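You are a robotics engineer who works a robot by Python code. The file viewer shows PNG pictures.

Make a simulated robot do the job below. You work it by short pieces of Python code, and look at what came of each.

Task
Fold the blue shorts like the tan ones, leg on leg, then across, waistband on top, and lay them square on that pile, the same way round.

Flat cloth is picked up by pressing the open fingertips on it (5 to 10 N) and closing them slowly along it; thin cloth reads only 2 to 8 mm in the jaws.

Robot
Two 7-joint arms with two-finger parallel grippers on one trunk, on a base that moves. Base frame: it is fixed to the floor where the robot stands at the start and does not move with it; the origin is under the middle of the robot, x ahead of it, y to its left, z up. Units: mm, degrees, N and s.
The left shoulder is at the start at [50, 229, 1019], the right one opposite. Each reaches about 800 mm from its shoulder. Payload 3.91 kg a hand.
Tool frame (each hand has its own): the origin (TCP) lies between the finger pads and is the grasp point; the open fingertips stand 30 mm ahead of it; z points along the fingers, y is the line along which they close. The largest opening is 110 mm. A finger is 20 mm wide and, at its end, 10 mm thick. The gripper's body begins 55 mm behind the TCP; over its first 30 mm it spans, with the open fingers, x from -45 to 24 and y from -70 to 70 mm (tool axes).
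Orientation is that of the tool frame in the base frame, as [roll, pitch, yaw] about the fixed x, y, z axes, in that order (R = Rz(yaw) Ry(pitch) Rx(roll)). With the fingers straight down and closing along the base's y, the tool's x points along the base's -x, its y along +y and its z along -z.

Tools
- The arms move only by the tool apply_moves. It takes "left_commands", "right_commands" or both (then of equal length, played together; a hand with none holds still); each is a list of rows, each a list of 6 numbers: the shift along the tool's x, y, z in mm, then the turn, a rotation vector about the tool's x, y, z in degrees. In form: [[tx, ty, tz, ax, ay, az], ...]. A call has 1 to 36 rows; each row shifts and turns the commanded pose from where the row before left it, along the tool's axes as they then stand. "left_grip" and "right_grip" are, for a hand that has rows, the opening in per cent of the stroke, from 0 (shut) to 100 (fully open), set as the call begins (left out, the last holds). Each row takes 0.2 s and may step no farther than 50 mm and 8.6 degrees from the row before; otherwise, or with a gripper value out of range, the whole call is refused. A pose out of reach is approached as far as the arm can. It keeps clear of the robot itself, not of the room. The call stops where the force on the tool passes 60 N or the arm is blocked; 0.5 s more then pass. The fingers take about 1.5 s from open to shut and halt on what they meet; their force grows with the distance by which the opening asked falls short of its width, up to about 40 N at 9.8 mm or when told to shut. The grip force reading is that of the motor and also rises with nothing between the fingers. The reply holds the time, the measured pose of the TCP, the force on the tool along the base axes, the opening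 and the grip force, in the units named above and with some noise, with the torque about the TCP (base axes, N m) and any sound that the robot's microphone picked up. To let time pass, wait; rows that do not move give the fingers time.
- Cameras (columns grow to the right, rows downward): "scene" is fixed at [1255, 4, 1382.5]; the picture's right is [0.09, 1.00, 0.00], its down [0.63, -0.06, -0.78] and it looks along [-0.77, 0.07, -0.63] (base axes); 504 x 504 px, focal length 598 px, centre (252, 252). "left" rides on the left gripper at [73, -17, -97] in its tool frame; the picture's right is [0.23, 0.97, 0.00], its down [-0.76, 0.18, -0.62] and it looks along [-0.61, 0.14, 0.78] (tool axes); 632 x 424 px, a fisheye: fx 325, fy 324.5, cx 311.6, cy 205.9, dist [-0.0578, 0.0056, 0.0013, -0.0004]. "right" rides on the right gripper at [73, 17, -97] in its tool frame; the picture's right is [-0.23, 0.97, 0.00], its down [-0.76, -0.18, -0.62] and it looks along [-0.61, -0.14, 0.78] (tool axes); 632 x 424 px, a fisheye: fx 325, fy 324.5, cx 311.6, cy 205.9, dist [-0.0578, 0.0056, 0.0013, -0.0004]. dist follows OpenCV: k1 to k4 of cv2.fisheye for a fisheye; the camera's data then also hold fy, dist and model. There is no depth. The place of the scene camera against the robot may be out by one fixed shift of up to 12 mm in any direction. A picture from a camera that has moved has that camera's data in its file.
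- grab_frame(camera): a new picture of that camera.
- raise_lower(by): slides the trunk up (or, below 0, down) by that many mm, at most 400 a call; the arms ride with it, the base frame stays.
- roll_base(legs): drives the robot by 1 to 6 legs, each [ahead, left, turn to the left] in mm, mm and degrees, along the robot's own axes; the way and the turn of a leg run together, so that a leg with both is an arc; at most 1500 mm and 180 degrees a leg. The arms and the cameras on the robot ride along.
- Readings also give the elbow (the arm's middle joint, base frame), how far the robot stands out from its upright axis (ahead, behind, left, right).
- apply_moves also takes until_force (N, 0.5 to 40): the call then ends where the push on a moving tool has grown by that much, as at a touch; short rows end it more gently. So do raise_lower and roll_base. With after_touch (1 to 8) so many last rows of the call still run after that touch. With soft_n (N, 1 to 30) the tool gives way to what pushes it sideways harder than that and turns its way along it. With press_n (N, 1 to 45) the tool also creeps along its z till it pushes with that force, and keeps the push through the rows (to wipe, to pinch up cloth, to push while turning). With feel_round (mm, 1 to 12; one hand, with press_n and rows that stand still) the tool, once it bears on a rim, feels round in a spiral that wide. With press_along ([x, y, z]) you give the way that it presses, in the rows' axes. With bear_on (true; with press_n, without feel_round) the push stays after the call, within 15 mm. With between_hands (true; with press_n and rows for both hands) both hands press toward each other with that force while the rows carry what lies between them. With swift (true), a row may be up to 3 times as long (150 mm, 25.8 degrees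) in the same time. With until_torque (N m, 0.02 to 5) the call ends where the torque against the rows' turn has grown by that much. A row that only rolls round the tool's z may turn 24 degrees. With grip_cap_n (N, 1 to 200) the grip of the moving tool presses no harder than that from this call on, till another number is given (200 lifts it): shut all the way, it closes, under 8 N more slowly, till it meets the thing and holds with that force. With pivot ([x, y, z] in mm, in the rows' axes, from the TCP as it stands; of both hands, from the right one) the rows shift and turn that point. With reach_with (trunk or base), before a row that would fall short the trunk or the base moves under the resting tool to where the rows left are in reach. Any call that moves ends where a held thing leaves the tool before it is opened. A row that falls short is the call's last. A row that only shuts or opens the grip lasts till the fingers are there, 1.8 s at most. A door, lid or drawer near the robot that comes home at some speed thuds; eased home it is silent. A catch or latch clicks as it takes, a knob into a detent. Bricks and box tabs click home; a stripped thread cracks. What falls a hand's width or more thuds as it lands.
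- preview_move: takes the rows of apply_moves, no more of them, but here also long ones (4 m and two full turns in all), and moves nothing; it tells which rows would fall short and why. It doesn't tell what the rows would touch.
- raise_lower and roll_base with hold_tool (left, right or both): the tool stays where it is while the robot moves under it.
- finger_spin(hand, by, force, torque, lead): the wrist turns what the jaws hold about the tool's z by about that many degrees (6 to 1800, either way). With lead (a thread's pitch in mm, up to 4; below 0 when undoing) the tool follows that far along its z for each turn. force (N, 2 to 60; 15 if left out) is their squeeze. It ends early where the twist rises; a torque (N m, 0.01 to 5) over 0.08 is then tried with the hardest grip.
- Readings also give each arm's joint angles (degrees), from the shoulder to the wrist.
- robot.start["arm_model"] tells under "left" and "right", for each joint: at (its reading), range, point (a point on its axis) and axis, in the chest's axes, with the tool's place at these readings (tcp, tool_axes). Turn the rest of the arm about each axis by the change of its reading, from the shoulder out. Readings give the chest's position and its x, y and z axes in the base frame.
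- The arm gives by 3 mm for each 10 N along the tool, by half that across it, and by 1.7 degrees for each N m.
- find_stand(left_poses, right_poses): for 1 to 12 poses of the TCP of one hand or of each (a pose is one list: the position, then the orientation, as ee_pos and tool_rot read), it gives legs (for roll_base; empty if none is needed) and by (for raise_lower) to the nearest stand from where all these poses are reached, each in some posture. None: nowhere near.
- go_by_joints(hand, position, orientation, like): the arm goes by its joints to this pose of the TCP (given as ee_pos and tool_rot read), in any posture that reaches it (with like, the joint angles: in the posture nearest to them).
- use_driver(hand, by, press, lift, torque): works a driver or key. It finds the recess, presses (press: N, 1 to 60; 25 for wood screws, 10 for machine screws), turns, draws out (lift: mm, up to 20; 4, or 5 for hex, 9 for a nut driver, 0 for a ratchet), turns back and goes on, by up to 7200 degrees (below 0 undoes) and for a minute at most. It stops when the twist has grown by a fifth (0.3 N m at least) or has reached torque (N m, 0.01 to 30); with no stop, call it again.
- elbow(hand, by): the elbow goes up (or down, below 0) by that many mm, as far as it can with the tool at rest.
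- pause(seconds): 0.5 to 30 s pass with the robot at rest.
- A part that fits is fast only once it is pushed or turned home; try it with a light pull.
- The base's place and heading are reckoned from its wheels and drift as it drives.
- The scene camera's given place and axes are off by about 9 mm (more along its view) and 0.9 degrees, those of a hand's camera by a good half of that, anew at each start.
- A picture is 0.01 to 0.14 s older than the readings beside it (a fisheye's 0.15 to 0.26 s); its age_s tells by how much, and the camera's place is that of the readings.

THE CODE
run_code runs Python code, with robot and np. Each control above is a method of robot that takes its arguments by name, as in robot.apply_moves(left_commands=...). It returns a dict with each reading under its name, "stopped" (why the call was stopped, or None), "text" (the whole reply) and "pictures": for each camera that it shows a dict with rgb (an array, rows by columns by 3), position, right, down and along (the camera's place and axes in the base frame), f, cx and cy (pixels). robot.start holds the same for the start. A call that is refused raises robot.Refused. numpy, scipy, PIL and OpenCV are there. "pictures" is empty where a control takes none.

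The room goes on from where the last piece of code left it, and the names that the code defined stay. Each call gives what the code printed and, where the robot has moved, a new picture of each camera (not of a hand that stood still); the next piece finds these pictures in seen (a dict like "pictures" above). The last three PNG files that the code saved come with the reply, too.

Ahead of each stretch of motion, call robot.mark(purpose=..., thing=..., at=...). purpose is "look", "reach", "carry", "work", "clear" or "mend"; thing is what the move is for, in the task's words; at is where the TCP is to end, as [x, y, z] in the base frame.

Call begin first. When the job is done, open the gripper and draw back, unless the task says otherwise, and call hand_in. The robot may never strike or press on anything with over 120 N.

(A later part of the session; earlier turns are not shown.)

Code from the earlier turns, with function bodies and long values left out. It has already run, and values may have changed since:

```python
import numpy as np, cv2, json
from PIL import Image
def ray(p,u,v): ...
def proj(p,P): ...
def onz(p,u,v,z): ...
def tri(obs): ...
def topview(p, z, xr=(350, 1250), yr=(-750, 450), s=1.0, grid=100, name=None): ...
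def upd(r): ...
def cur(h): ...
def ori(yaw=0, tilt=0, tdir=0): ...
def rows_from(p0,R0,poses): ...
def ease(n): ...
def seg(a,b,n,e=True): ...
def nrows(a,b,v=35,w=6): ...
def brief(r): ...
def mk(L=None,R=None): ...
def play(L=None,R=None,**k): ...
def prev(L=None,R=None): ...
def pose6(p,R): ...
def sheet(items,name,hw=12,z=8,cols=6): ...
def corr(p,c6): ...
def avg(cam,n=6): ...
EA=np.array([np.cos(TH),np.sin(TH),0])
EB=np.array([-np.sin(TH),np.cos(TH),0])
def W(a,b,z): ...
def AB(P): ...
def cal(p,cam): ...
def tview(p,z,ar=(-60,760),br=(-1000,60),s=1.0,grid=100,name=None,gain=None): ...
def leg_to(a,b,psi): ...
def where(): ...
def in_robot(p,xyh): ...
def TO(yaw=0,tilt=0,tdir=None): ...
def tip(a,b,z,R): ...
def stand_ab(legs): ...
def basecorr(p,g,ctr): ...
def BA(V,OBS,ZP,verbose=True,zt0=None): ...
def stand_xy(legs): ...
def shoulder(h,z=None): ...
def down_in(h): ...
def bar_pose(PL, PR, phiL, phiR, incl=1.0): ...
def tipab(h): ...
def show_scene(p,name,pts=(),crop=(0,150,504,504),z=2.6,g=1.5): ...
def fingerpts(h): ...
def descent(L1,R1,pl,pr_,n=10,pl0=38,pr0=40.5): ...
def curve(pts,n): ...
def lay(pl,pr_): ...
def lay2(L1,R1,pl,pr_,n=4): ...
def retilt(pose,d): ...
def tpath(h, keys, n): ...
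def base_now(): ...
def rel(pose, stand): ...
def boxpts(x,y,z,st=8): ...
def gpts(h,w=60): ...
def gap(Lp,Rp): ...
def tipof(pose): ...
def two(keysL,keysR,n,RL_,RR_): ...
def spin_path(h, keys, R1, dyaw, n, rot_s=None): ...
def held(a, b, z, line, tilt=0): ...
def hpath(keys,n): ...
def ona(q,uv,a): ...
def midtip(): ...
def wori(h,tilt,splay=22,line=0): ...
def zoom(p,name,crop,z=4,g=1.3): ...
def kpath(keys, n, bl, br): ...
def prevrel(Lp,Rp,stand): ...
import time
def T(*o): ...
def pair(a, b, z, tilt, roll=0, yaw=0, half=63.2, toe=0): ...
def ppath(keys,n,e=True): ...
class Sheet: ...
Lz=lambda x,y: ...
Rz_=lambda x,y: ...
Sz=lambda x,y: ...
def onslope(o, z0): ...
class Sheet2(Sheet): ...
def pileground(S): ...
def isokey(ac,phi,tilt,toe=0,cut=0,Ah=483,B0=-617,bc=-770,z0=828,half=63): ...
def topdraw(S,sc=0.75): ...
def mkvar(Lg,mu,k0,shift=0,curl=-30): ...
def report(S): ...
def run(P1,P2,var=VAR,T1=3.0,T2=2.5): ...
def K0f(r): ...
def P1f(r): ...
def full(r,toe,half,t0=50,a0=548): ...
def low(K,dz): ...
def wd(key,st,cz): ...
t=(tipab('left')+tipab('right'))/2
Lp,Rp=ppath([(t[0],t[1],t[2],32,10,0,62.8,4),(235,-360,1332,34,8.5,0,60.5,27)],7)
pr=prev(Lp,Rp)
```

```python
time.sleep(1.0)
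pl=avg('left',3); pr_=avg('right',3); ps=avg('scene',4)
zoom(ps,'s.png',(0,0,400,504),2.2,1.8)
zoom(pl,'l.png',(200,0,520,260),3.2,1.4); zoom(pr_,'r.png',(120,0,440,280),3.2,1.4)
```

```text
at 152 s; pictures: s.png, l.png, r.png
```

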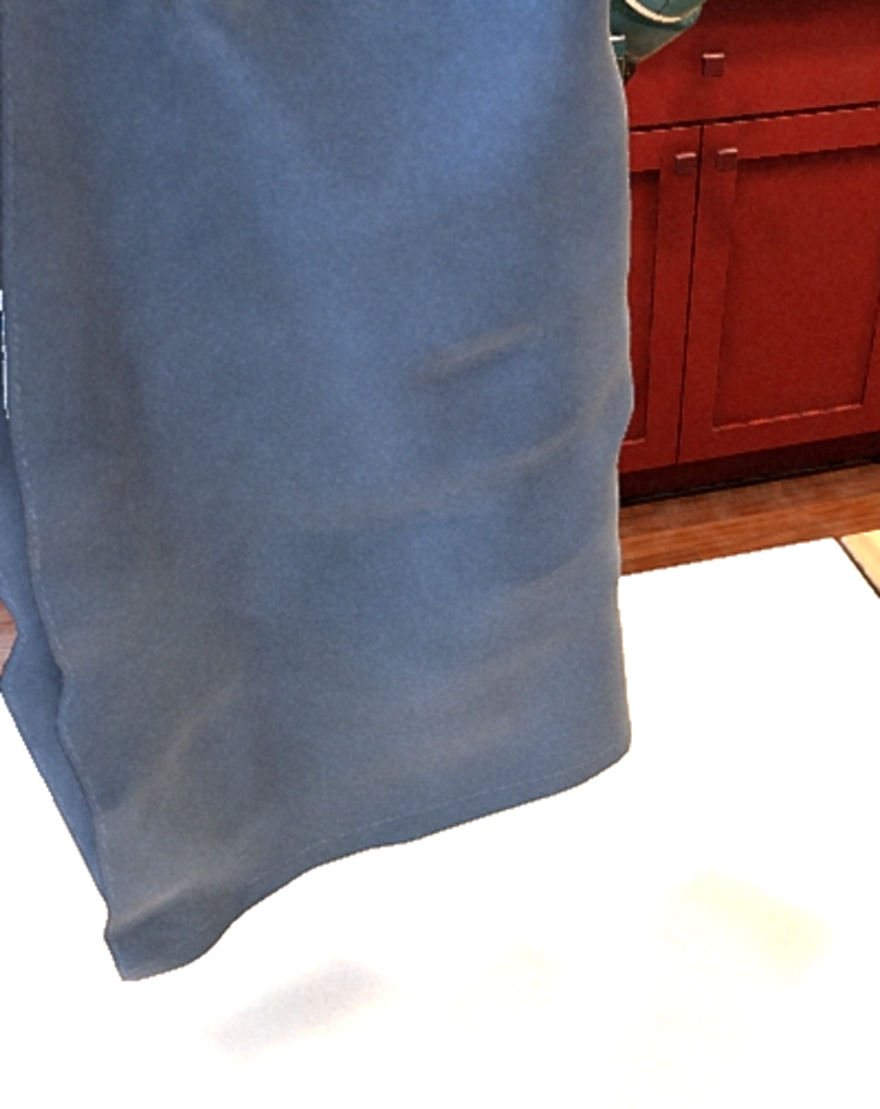

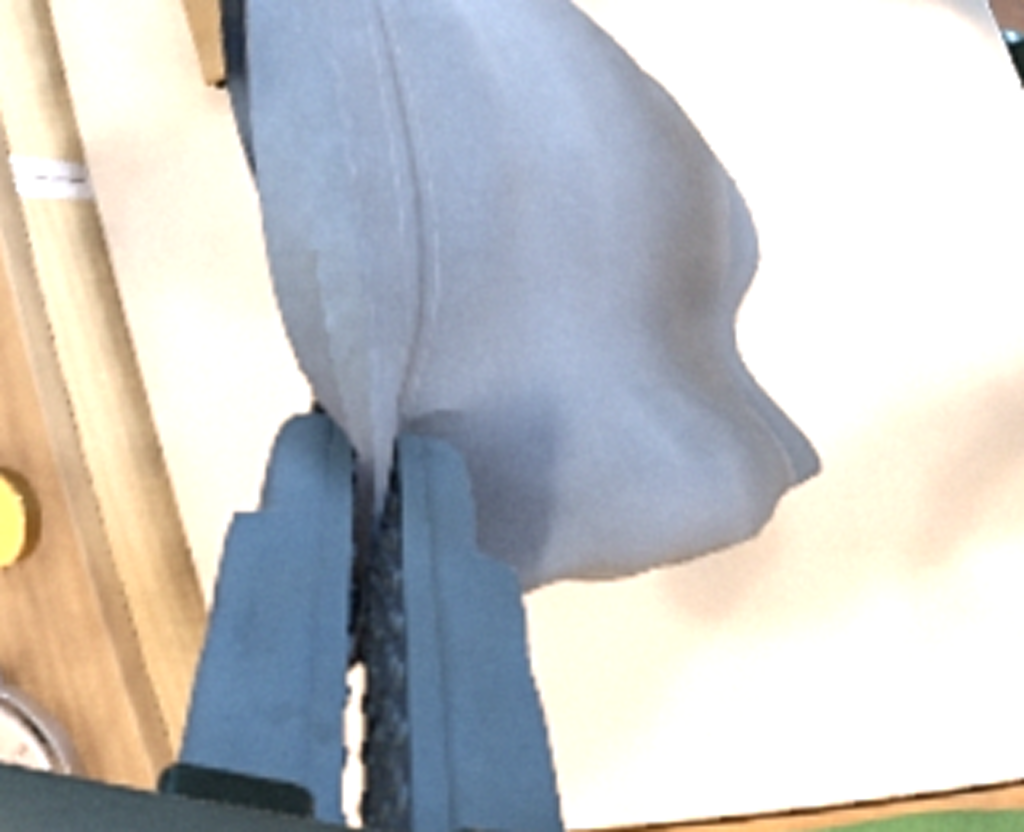

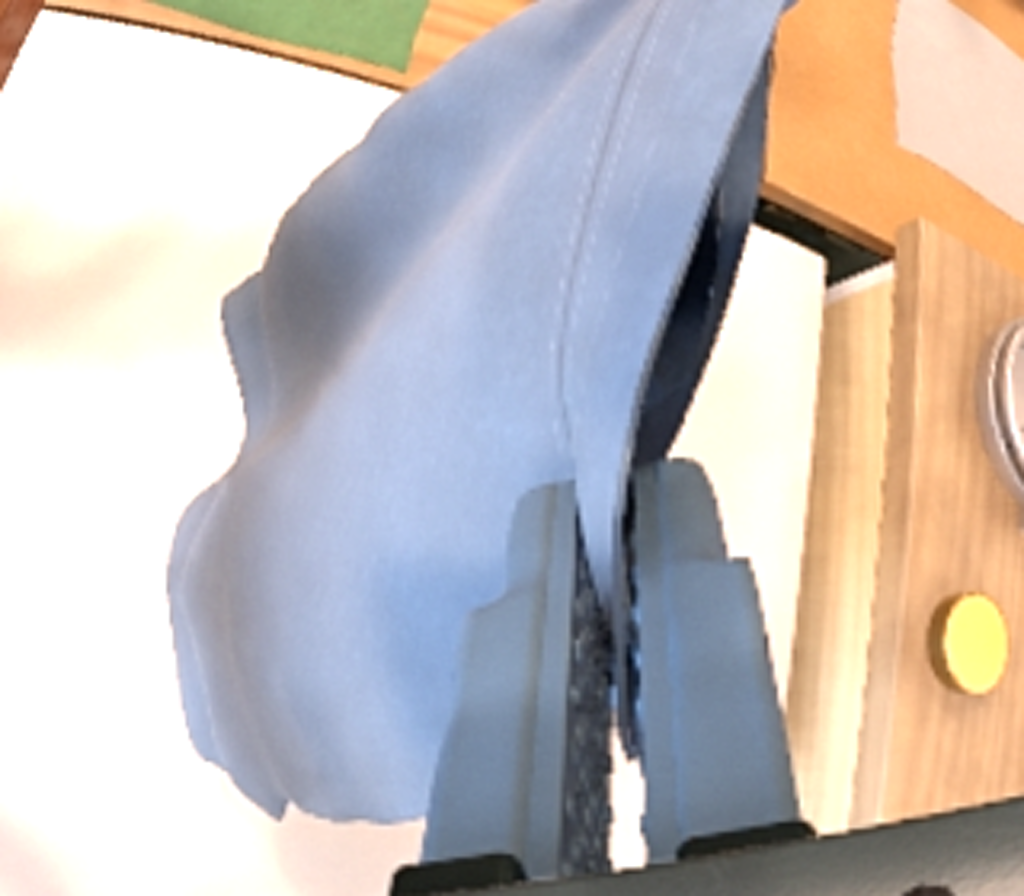

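```python
ql,qr,qs=cal(pl,'l'),cal(pr_,'r'),cal(ps,'s')
print('inner corner of outer leg',T(Lz(820,468),Rz_(222,303)))
def onslope(o,z0,roll=8.5,b0=-360):
    q,u,v=o; P,d=ray(q,u,v); P=AB(P); d=np.array([d@EA,d@EB,d[2]]); k=np.tan(np.radians(roll))
    s=(z0+k*(P[1]-b0)-P[2])/(d[2]-k*d[1]); return (P+s*d).round().astype(int).tolist()
for z0 in (855,870,885):
    print(z0,'scene',[onslope(Sz(*uv),z0) for uv in [(630,750),(560,790),(470,820),(380,846),(300,875),(230,925),(195,963),(122,978)]])
    print(z0,'right',[onslope(Rz_(*uv),z0) for uv in [(222,303),(245,400),(238,460),(185,510),(168,590),(197,755),(280,818)]])
    print(z0,'left',[onslope(Lz(*uv),z0) for uv in [(820,468),(765,395),(735,330),(758,250),(730,175),(640,70)]])
print(T(Rz_(280,818),Sz(3,690)))
```

```text
inner corner of outer leg (array([ 195., -246.,  919.]), [2.1, 2.1])
855 scene [[217, -236, 874], [228, -277, 867], [229, -324, 860], [227, -370, 853], [229, -411, 847], [245, -447, 842], [260, -465, 839], [255, -500, 834]]
855 right [[200, -229, 875], [228, -281, 867], [233, -316, 862], [208, -350, 856], [207, -396, 850], [240, -488, 836], [297, -520, 831]]
855 left [[195, -241, 873], [217, -287, 866], [225, -328, 860], [198, -371, 853], [201, -421, 846], [234, -505, 833]]
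870 scene [[229, -241, 888], [240, -280, 882], [241, -326, 875], [239, -371, 868], [241, -411, 862], [257, -446, 857], [271, -464, 855], [267, -497, 850]]
870 right [[199, -234, 889], [227, -286, 881], [231, -320, 876], [206, -353, 871], [206, -398, 864], [238, -487, 851], [294, -518, 846]]
870 left [[194, -242, 888], [216, -288, 881], [224, -327, 875], [198, -370, 869], [200, -418, 861], [232, -500, 849]]
885 scene [[242, -245, 902], [252, -284, 896], [253, -329, 890], [251, -372, 883], [253, -411, 877], [268, -445, 872], [283, -462, 870], [278, -494, 865]]
885 right [[198, -240, 903], [225, -290, 895], [229, -323, 891], [205, -355, 886], [204, -399, 879], [236, -487, 866], [290, -517, 862]]
885 left [[193, -244, 902], [215, -288, 896], [222, -327, 890], [197, -368, 884], [199, -415, 877], [231, -495, 865]]
(array([ 255., -503., 1025.]), [3.8, 3.8])
at 152 s; pictures: none, as the robot has not moved
```

```python
YT=23
r=8.5
K0=(540,-786,1340,55,r,-r,60,27)
P1=[(527,-781,1297,53,r,-r,60,27),(480,-766,1269,45,7.2,-7.2,60.5,24),(420,-750,1256,36,5.5,-5.5,61.5,19),(340,-727,1178,26,3,-3,62.5,10),(277,-710,1098,18,0,0,62.8,0)]
P2=[(300,-710,1056,16,0,0,62.8,0),(400,-710,970,16,0,0,62.8,0),(470,-710,902,16,0,0,62.8,0),(524,-710,843,16,0,0,62.8,0)]
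VAR=[mkvar(18,0.8,K0),mkvar(22,0.5,K0),mkvar(22,1.1,K0),mkvar(30,0.8,K0)]
for S in VAR: print(S.hem(3))
run(P1,P2,VAR,3.6,2.8)
for st in((-148,-740,-3),(-148,-750,-3),(-148,-730,-4)):
    print(st,[wd(k,st,1275) for k in [K0]+P1],[wd(k,st,1115) for k in P2])
```

```text
[[563, -659, 891], [549, -704, 884], [527, -755, 876], [511, -807, 868], [519, -860, 860], [539, -911, 851], [544, -922, 849]]
[[568, -660, 891], [548, -704, 884], [526, -754, 876], [514, -807, 868], [522, -861, 860], [540, -912, 851], [545, -923, 849]]
[[568, -660, 891], [548, -704, 884], [526, -754, 876], [514, -807, 868], [522, -861, 860], [540, -912, 851], [545, -923, 849]]
[[565, -658, 891], [547, -702, 884], [530, -754, 876], [522, -808, 868], [524, -863, 860], [533, -917, 852], [535, -928, 850]]
[481.0, -640.0] [494.0, -918.0] -> {'hemL': [482.0, -640.0], 'hemR': [494.0, -918.0], 'noseL': [273.0, -621.0], 'noseR': [279.0, -917.0], 'zmax': 840}
[471.0, -637.0] [485.0, -916.0] -> {'hemL': [473.0, -636.0], 'hemR': [487.0, -915.0], 'noseL': [276.0, -619.0], 'noseR': [279.0, -914.0], 'zmax': 838}
[475.0, -640.0] [484.0, -919.0] -> {'hemL': [476.0, -640.0], 'hemR': [484.0, -919.0], 'noseL': [274.0, -619.0], 'noseR': [276.0, -914.0], 'zmax': 845}
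[491.0, -642.0] [499.0, -921.0] -> {'hemL': [492.0, -642.0], 'hemR': [499.0, -921.0], 'noseL': [276.0, -620.0], 'noseR': [285.0, -915.0], 'zmax': 838}
(-148, -740, -3) [[589, 531], [568, 512], [523, 482], [471, 448], [379, 386], [307, 346]] [[363, 399], [438, 473], [505, 539], [563, 596]]
(-148, -750, -3) [[588, 530], [567, 512], [521, 482], [470, 449], [378, 388], [305, 350]] [[361, 402], [437, 476], [504, 541], [563, 598]]
(-148, -730, -4) [[587, 535], [565, 517], [520, 485], [469, 451], [377, 388], [305, 347]] [[360, 400], [435, 475], [502, 541], [560, 598]]
at 152 s; pictures: sim.png
```

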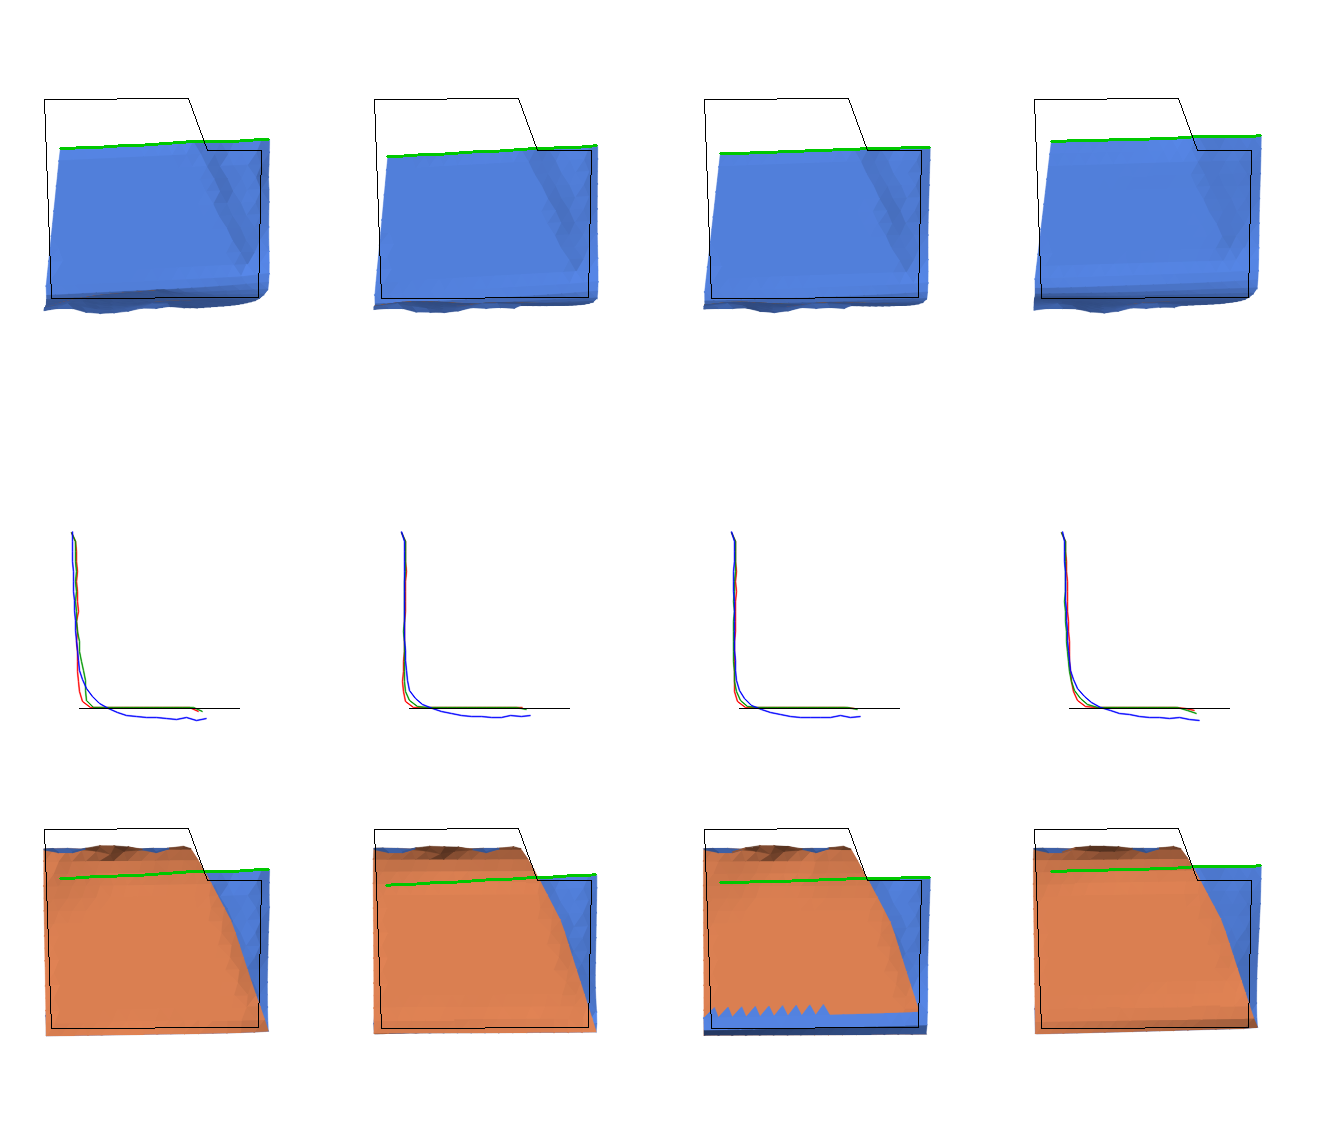

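```python
robot.mark(purpose='carry',thing='blue shorts',at=W(305,-712,1380).tolist())
r=upd(robot.raise_lower(by=25)); brief(r)
r=upd(robot.raise_lower(by=135,hold_tool='both')); brief(r); where()
if r['stopped'] is None:
    leg=leg_to(-149,-738,-3); print(leg)
    r=upd(robot.roll_base(legs=[leg])); brief(r); where()
```

```text
t 153.2 stopped None
  left [795.0, 42.5, 1389.6] [-149.1, -11.6, -117.3] F [0.7, -3.0, -1.6] w 4.3 g 35.6 elb [546.2, 244.0, 1343.1]
  right [824.2, -107.4, 1367.7] [137.8, -24.3, 143.1] F [-0.2, 2.5, -0.6] w 6.5 g 33.2 elb [726.0, -442.1, 1280.1]
t 155.7 stopped None
  left [793.9, 41.9, 1389.7] [-149.0, -11.5, -117.1] F [0.6, -2.7, -1.4] w 4.3 g 36.0 elb [536.9, 311.1, 1414.1]
  right [823.8, -107.5, 1367.5] [137.7, -24.2, 143.1] F [0.3, 2.5, -0.5] w 6.5 g 33.3 elb [734.8, -492.9, 1338.2]
base a,b,psi [-228.1 -388.2] 0.2 chest z 1274.1 stands out [500.0, 300.0, 480.0, 480.0]
  left tip [ 235.  -300.6 1364.5] joints [123.7, 40.3, -83.6, 93.7, -62.8, 82.1, -64.0]
  right tip [ 235.1 -419.1 1347.3] joints [102.7, 39.7, -63.8, 101.9, -74.0, 73.1, -52.8]
[87.62758982104162, -347.77652064473125, -3.1999999999999993]
t 162.6 stopped stopped in leg 1: the robot was blocked (the scanner: something stands in the base's way); the commanded pose is now the measured one
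  left [901.5, -191.4, 1389.8] [-149.0, -11.5, -119.1] F [0.2, -1.6, -1.5] w 4.3 g 35.6 elb [654.1, 84.8, 1414.3]
  right [926.1, -341.1, 1367.6] [137.8, -24.2, 141.1] F [0.3, 1.4, -0.6] w 6.5 g 32.7 elb [824.0, -723.9, 1338.1]
base a,b,psi [-170.5 -620.4] -1.7 chest z 1273.7 stands out [500.0, 300.0, 480.0, 480.0]
  left tip [ 294.3 -550.7 1364.6] joints [123.7, 40.2, -83.6, 93.6, -62.8, 82.1, -64.1]
  right tip [ 290.3 -668.5 1347.3] joints [102.7, 39.4, -63.9, 101.7, -74.0, 73.1, -52.8]
at 163 s; pictures: scene, right, left
```

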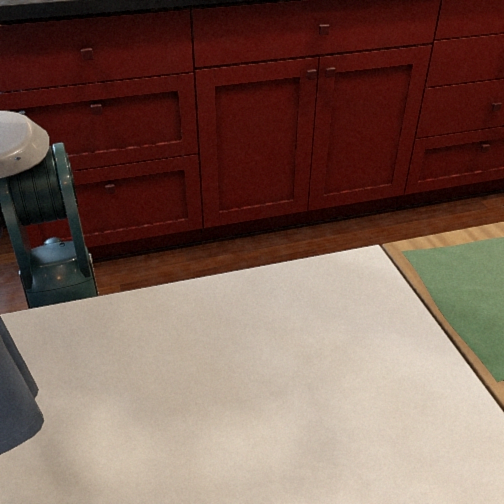

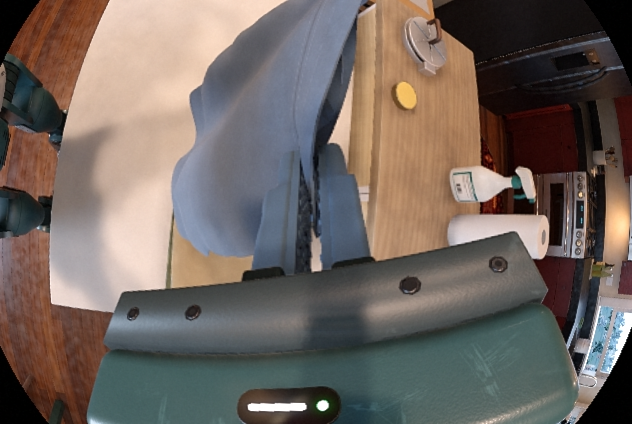

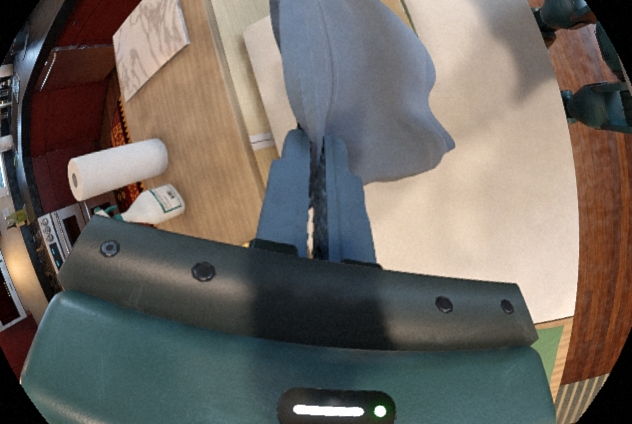

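```python
print(r['text'])
pl=avg('left',4); pr_=avg('right',4)
zoom(pr_,'r.png',(0,0,632,424),2,1.6); zoom(pl,'l.png',(0,0,632,424),2,1.6)
tview(cal(pr_,'r'),20,(-500,400),(-1300,-200),1.0,100,'t.png',(0,2.0));
```

```text
time_s: 162.6
left_ee_pos: [901.5, -191.4, 1389.8]
left_tool_rot: [-149.0, -11.5, -119.1]
left_contact_force: [0.2, -1.6, -1.5]
left_torque: [-0.05, 0.04, 0.05]
left_gripper_width: 4.3
left_gripper_force: 35.6
left_joint angles: [123.7, 40.2, -83.6, 93.6, -62.8, 82.1, -64.1]
left_elbow: [654.1, 84.8, 1414.3]
right_ee_pos: [926.1, -341.1, 1367.6]
right_tool_rot: [137.8, -24.2, 141.1]
right_contact_force: [0.3, 1.4, -0.6]
right_torque: [-0.05, 0.14, -0.05]
right_gripper_width: 6.5
right_gripper_force: 32.7
right_joint angles: [102.7, 39.4, -63.9, 101.7, -74.0, 73.1, -52.8]
right_elbow: [824.0, -723.9, 1338.1]
trunk travel left (down, up): [-494.0, 9.0]
robot x, y, heading: [470.4, -362.8, 9.6]
stands out: [500.0, 300.0, 480.0, 480.0]
chest position: [468.1, -364.6, 1273.7]
chest axes: [[0.9867, 0.1626, -0.0002], [-0.1626, 0.9867, 0.0], [0.0002, 0.0001, 1.0]]
stops so far: 2
stopped in leg 1: the robot was blocked (the scanner: something stands in the base's way); the commanded pose is now the measured one
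at 164 s; pictures: r.png, l.png, t.png
```

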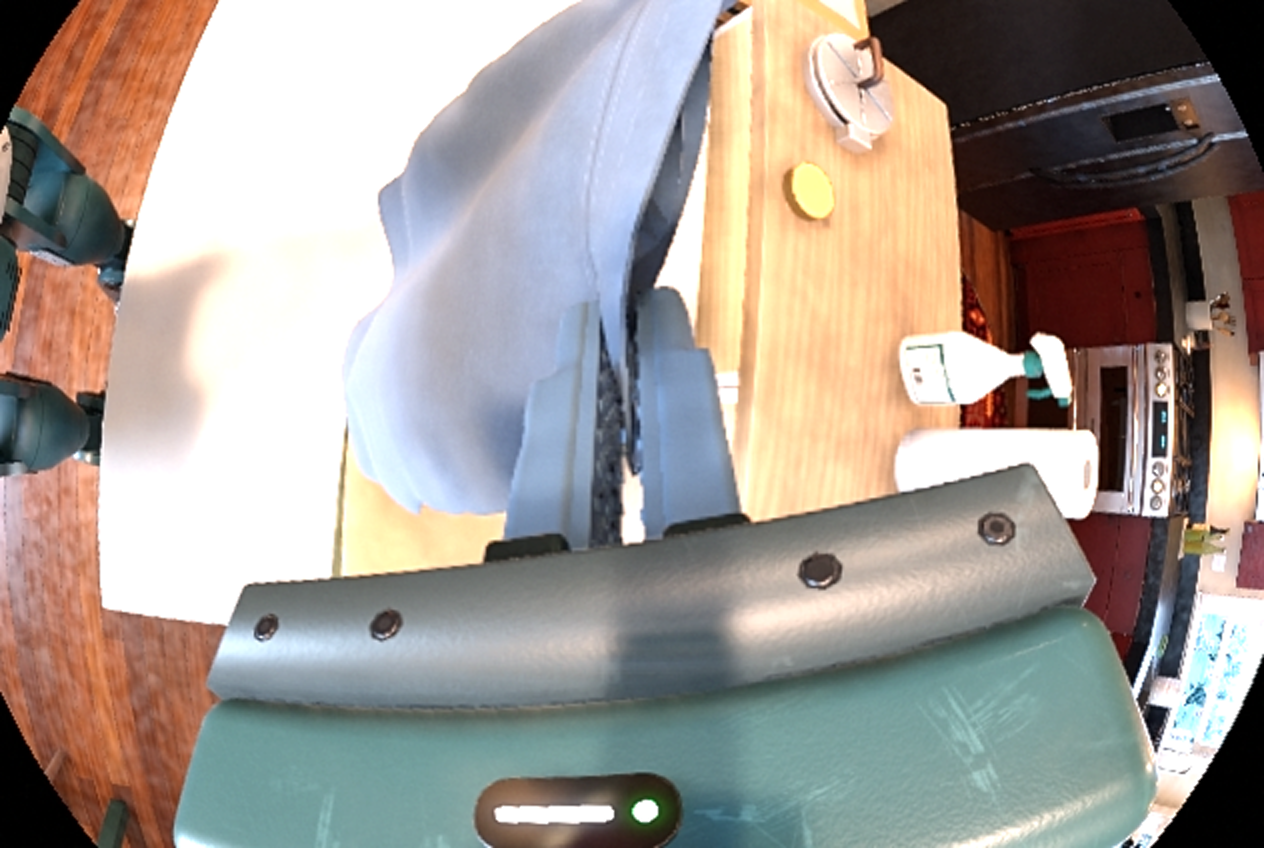

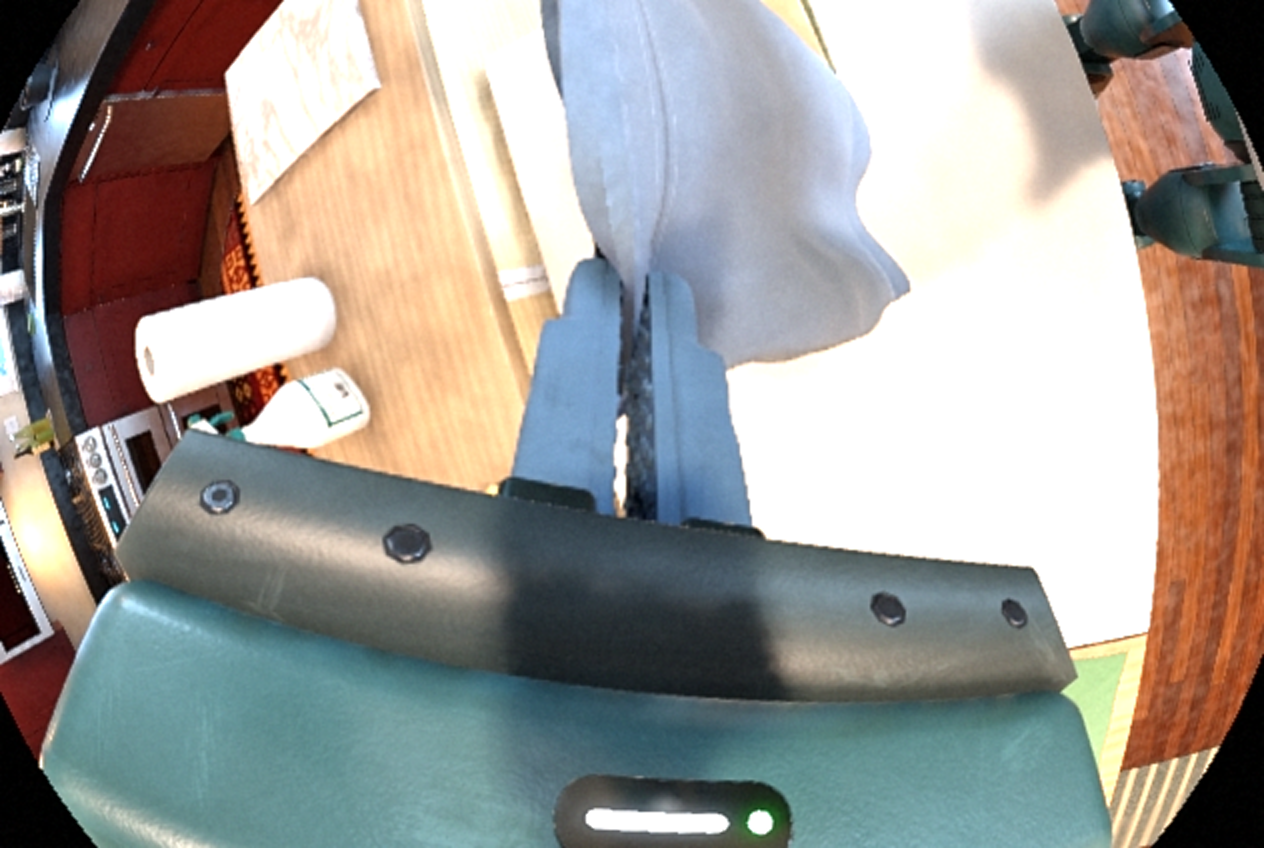

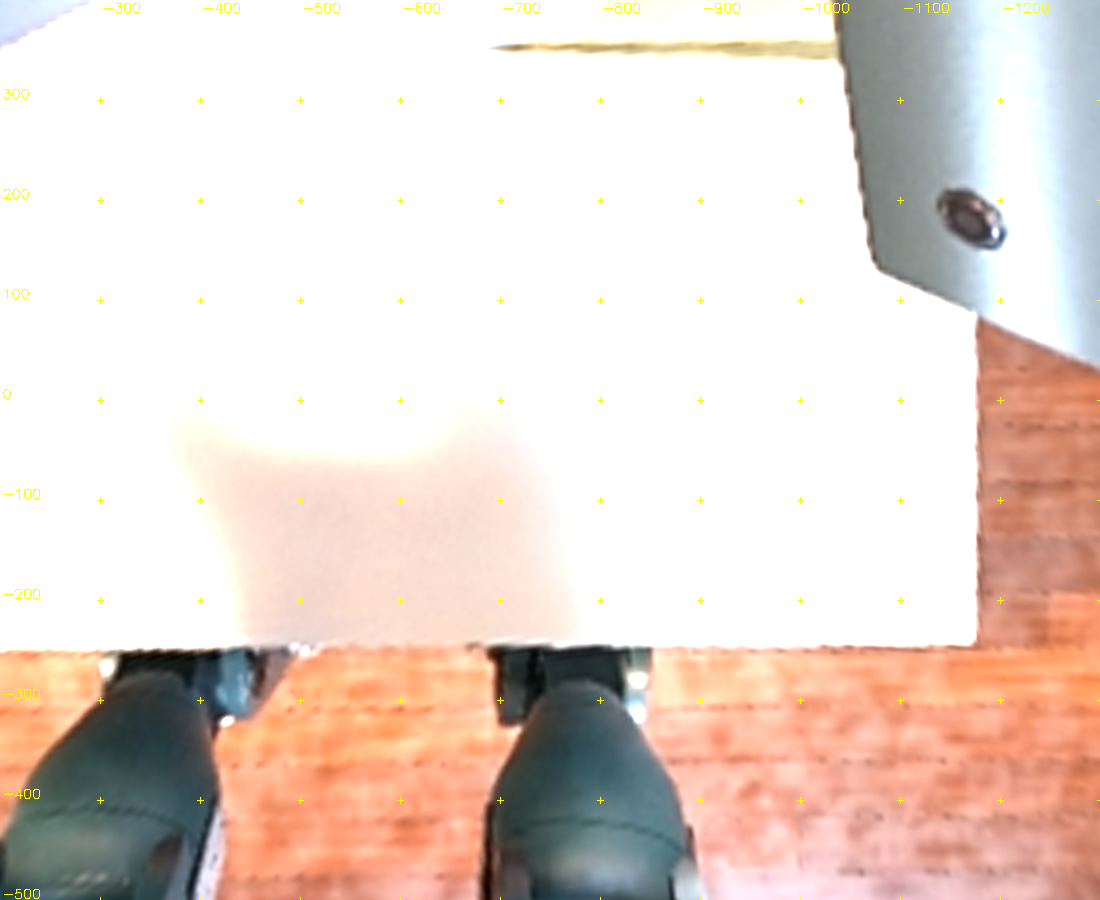

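```python
here=(-170.5,-620.4,-1.7)
for st in (here,(-150,-600,-4),(-170,-615,-8)):
    print(st)
    for a0 in(525,540):
        print('  K0',a0,[(tl,wd((a0,-778,1338,tl,8.5,-8.5,60,27),st,1274)) for tl in(50,55,60,65,70)])
    print('  end',[(tl,wd((524,-708,843,tl,0,0,62.8,0),st,1070)) for tl in(12,16,20,25)])
    print('  sweep',[(tl,wd((570,-708,843,tl,0,0,62.8,0),st,1070)) for tl in(25,30,35,40)])
for tl in(60,66,72):
    Lp,Rp=ppath([(292,-610,1356,34,8.5,-1.9,60,27),(535,-778,1340,tl,8.5,-8.5,60,27)],8); print(tl,end=' '); prev(Lp,Rp); print(gap(Lp,Rp))
```

```text
(-170.5, -620.4, -1.7)
  K0 525 [(50, [638, 561]), (55, [624, 548]), (60, [610, 536]), (65, [598, 526]), (70, [587, 516])]
  K0 540 [(50, [652, 575]), (55, [637, 562]), (60, [624, 550]), (65, [611, 540]), (70, [600, 531])]
  end [(12, [622, 612]), (16, [608, 598]), (20, [596, 585]), (25, [581, 569])]
  sweep [(25, [625, 615]), (30, [610, 599]), (35, [597, 585]), (40, [584, 573])]
(-150, -600, -4)
  K0 525 [(50, [618, 556]), (55, [603, 543]), (60, [589, 531]), (65, [576, 520]), (70, [565, 511])]
  K0 540 [(50, [631, 570]), (55, [616, 557]), (60, [602, 545]), (65, [590, 534]), (70, [578, 525])]
  end [(12, [599, 601]), (16, [586, 587]), (20, [573, 574]), (25, [558, 558])]
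  sweep [(25, [602, 604]), (30, [587, 589]), (35, [574, 575]), (40, [562, 562])]
(-170, -615, -8)
  K0 525 [(50, [615, 585]), (55, [601, 572]), (60, [587, 560]), (65, [574, 550]), (70, [563, 541])]
  K0 540 [(50, [629, 599]), (55, [614, 586]), (60, [600, 575]), (65, [588, 564]), (70, [577, 555])]
  end [(12, [597, 637]), (16, [584, 623]), (20, [571, 610]), (25, [556, 594])]
  sweep [(25, [600, 640]), (30, [585, 624]), (35, [572, 610]), (40, [560, 597])]
60 left hand would fall short: row 8 (row 8: the arm is stretched; short by 11.0 mm and 1.0 degrees; no clear posture reaches the last pose from here; it does with the base 100.0 mm ahead and 0.0 to the left; it does with the tool turned by [-20.0, -22.0, 3.0] degrees about the base axes; with reach_with the robot looks for a place from which the rows are in reach)
[72, 74, 76, 78, 80, 83, 85, 86]
66 every row is in reach
[73, 75, 77, 80, 83, 86, 88, 90]
72 every row is in reach
[73, 75, 78, 82, 85, 89, 92, 94]
at 164 s; pictures: scene
```

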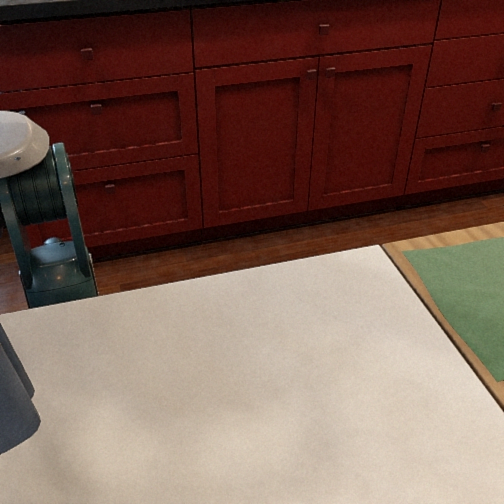

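```python
r=8.5
Kc=(292,-610,1356,34,r,-2,60,27)
K0=(535,-778,1340,68,r,-r,60,27)
P1=[(524,-774,1297,64,r,-r,60,27),(480,-760,1269,52,7.2,-7.2,60.5,24),(422,-745,1256,40,5.5,-5.5,61.5,19),(342,-724,1178,28,3,-3,62.5,10),(279,-708,1098,20,0,0,62.8,0)]
P2=[(302,-708,1056,20,0,0,62.8,0),(400,-708,972,20,0,0,62.8,0),(470,-708,903,20,0,0,62.8,0),(524,-708,843,20,0,0,62.8,0)]
VAR=[]
for Lg,mu in((18,.8),(22,.5),(22,1.1),(30,.8)):
    S=mkvar(Lg,mu,Kc); S.go([K0],2.0,damp=3,rest=0.6); VAR.append(S); print(S.hem(3))
run(P1,P2,VAR,3.6,2.8)
```

```text
[[554, -649, 890], [550, -697, 883], [531, -748, 875], [507, -797, 867], [507, -851, 858], [531, -900, 849], [537, -910, 847]]
[[561, -649, 890], [545, -694, 883], [525, -745, 875], [511, -798, 867], [515, -852, 858], [527, -905, 850], [529, -916, 848]]
[[561, -649, 890], [545, -694, 883], [525, -745, 875], [511, -798, 867], [515, -852, 858], [527, -905, 850], [529, -916, 848]]
[[561, -648, 891], [545, -693, 883], [530, -745, 875], [520, -799, 867], [519, -854, 858], [523, -908, 850], [525, -919, 848]]
[484.0, -637.0] [495.0, -915.0] -> {'hemL': [484.0, -637.0], 'hemR': [495.0, -915.0], 'noseL': [274.0, -617.0], 'noseR': [280.0, -912.0], 'zmax': 838}
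[471.0, -632.0] [490.0, -911.0] -> {'hemL': [475.0, -631.0], 'hemR': [491.0, -909.0], 'noseL': [275.0, -616.0], 'noseR': [277.0, -911.0], 'zmax': 845}
[480.0, -634.0] [500.0, -912.0] -> {'hemL': [480.0, -635.0], 'hemR': [500.0, -912.0], 'noseL': [272.0, -622.0], 'noseR': [286.0, -917.0], 'zmax': 842}
[489.0, -636.0] [503.0, -914.0] -> {'hemL': [490.0, -636.0], 'hemR': [503.0, -914.0], 'noseL': [274.0, -620.0], 'noseR': [289.0, -915.0], 'zmax': 841}
at 164 s; pictures: sim.png
```

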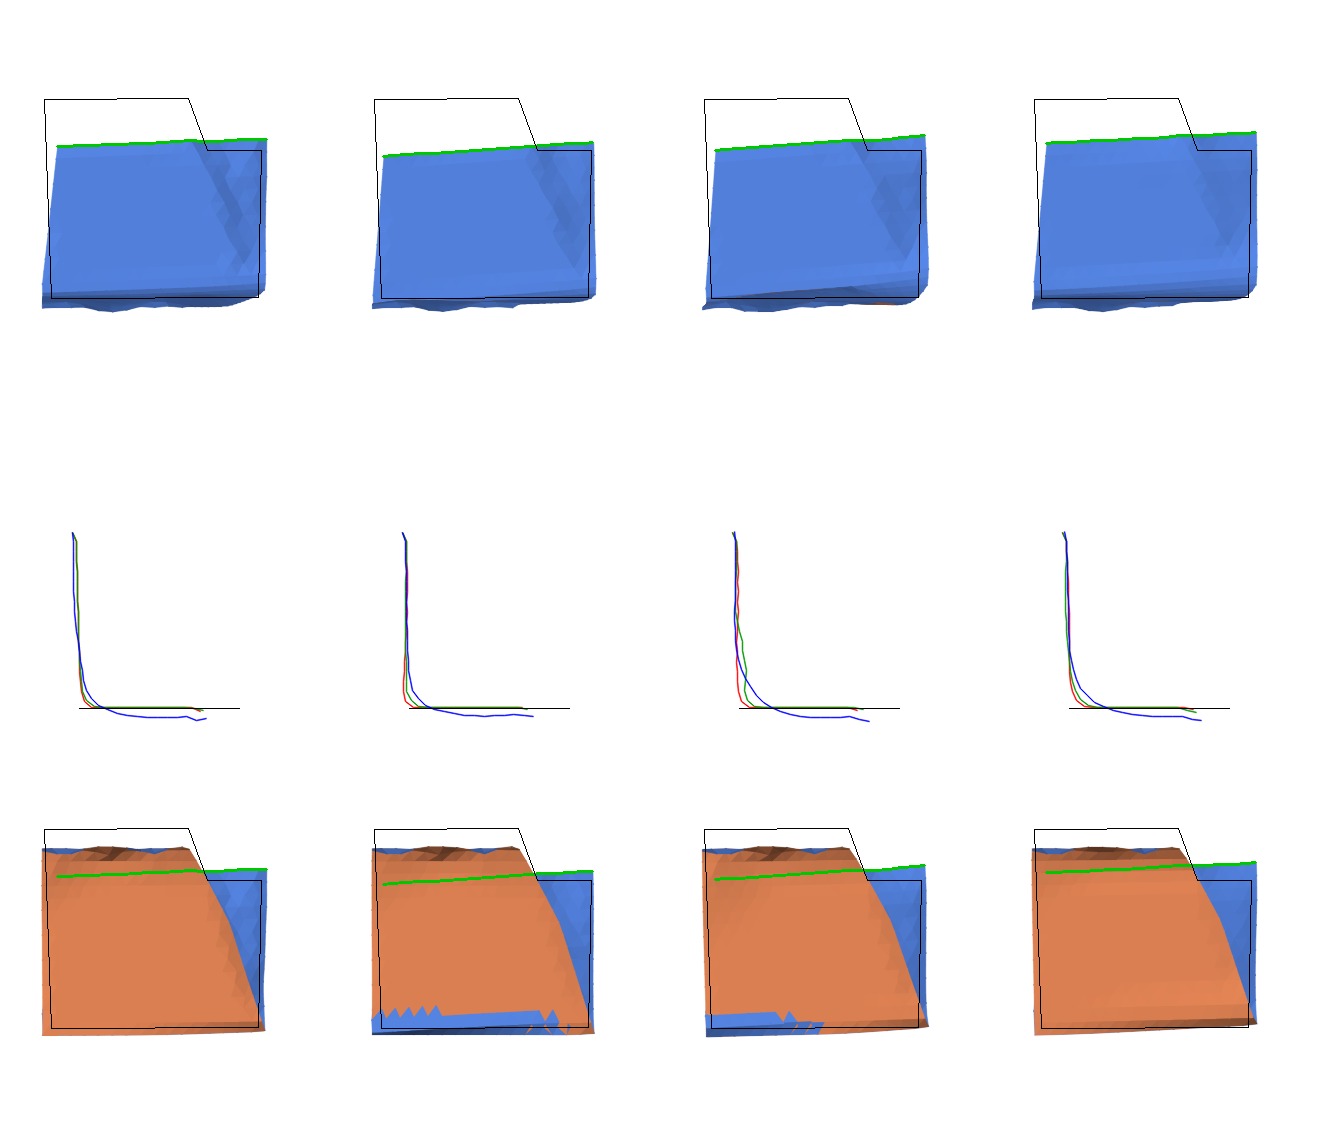

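```python
qr=cal(pr_,'r'); ql=cal(pl,'l')
a=tview(qr,803,(-60,420),(-1000,-500),1.3,50,None,(0,1.1)); b=tview(qr,820,(-60,420),(-1000,-500),1.3,50,None,(0,1.1))
Image.fromarray(np.hstack([a,b])).save('t.png')
a=tview(ql,803,(-60,760),(-1000,60),1.0,100,'t2.png',(0,1.1))
```

```text
at 164 s; pictures: t.png, t2.png
```

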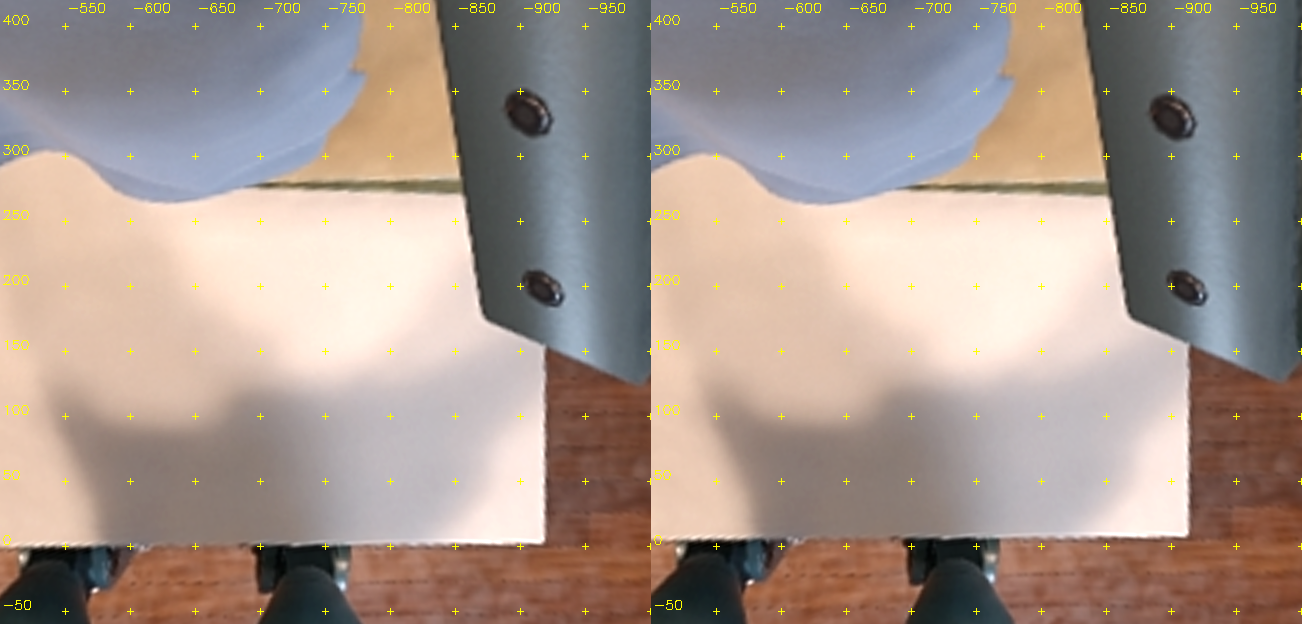

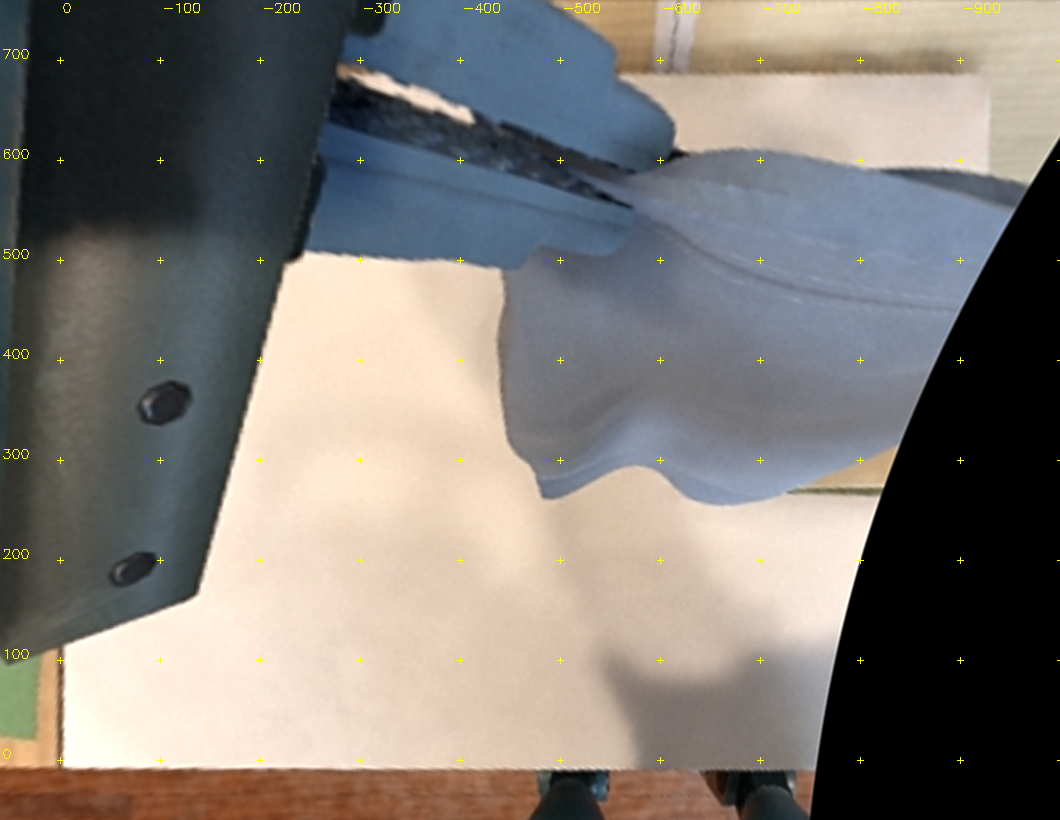

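```python
def nowkey(tilt,toe):
    l,r_=tipab('left'),tipab('right'); m=(l+r_)/2; d=l-r_
    return (m[0],m[1],m[2],tilt,np.degrees(np.arcsin(d[2]/np.linalg.norm(d))),-np.degrees(np.arctan2(d[0],d[1])),np.linalg.norm(d)/2,toe)
kn=nowkey(34,27); print(np.round(kn,1))
K0=(533,-775,1340,66,8.5,-8.5,57.8,27)
robot.mark(purpose='carry',thing='blue shorts',at=W(510,-775,1352).tolist())
Lp,Rp=ppath([kn,K0],15)
pr=prev(Lp,Rp)
if 'every row' in pr['text']:
    r=play(Lp,Rp); where()
```

```text
[ 292.3 -609.6 1356.    34.     8.3   -1.9   59.6   27. ]
every row is in reach
t 167.4 stopped None
  left [1168.8, -301.4, 1362.2] [-118.7, -2.7, -133.9] F [0.6, -2.3, -1.4] w 4.3 g 35.6 elb [779.0, -104.0, 1354.1]
  right [1176.6, -457.8, 1339.3] [106.0, -14.5, 141.3] F [0.1, 2.3, -0.5] w 6.2 g 32.9 elb [829.0, -726.9, 1258.0]
base a,b,psi [-170.5 -620.4] -1.7 chest z 1273.7 stands out [730.0, 300.0, 300.0, 490.0]
  left tip [ 540.9 -719.1 1347.8] joints [103.9, -0.6, -73.5, 28.2, -70.3, 54.4, -116.5]
  right tip [ 524.2 -831.8 1331.3] joints [83.7, 40.0, -53.4, 66.8, -75.9, 49.5, -105.2]
at 167 s; pictures: scene, right, left
```

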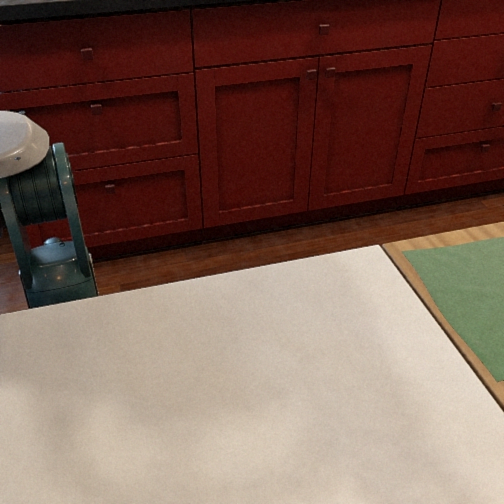

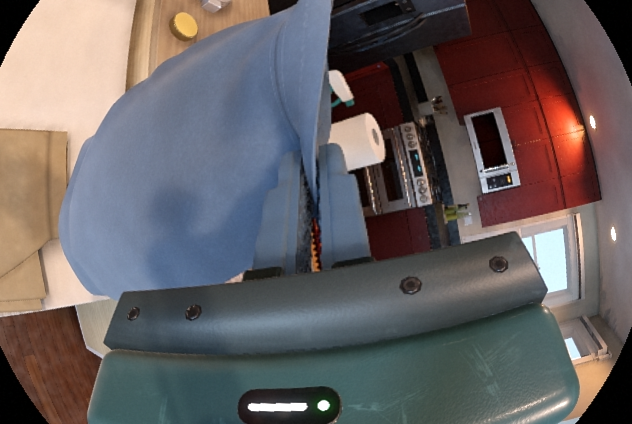

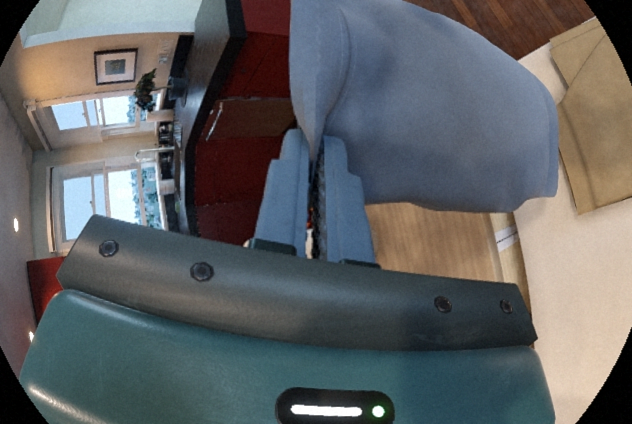

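```python
time.sleep(1.0)
pl=avg('left',4); pr_=avg('right',4)
qr=cal(pr_,'r'); ql=cal(pl,'l')
zoom(pr_,'r.png',(0,0,400,424),2.4,1.3); zoom(pl,'l.png',(232,0,632,424),2.4,1.3)
a=tview(ql,822,(150,700),(-1000,-520),1.35,50,None,(0,1.1)); b=tview(qr,822,(150,700),(-1000,-520),1.35,50,None,(0,1.1))
Image.fromarray(np.hstack([a,b])).save('t.png')
```

```text
at 171 s; pictures: r.png, l.png, t.png
```

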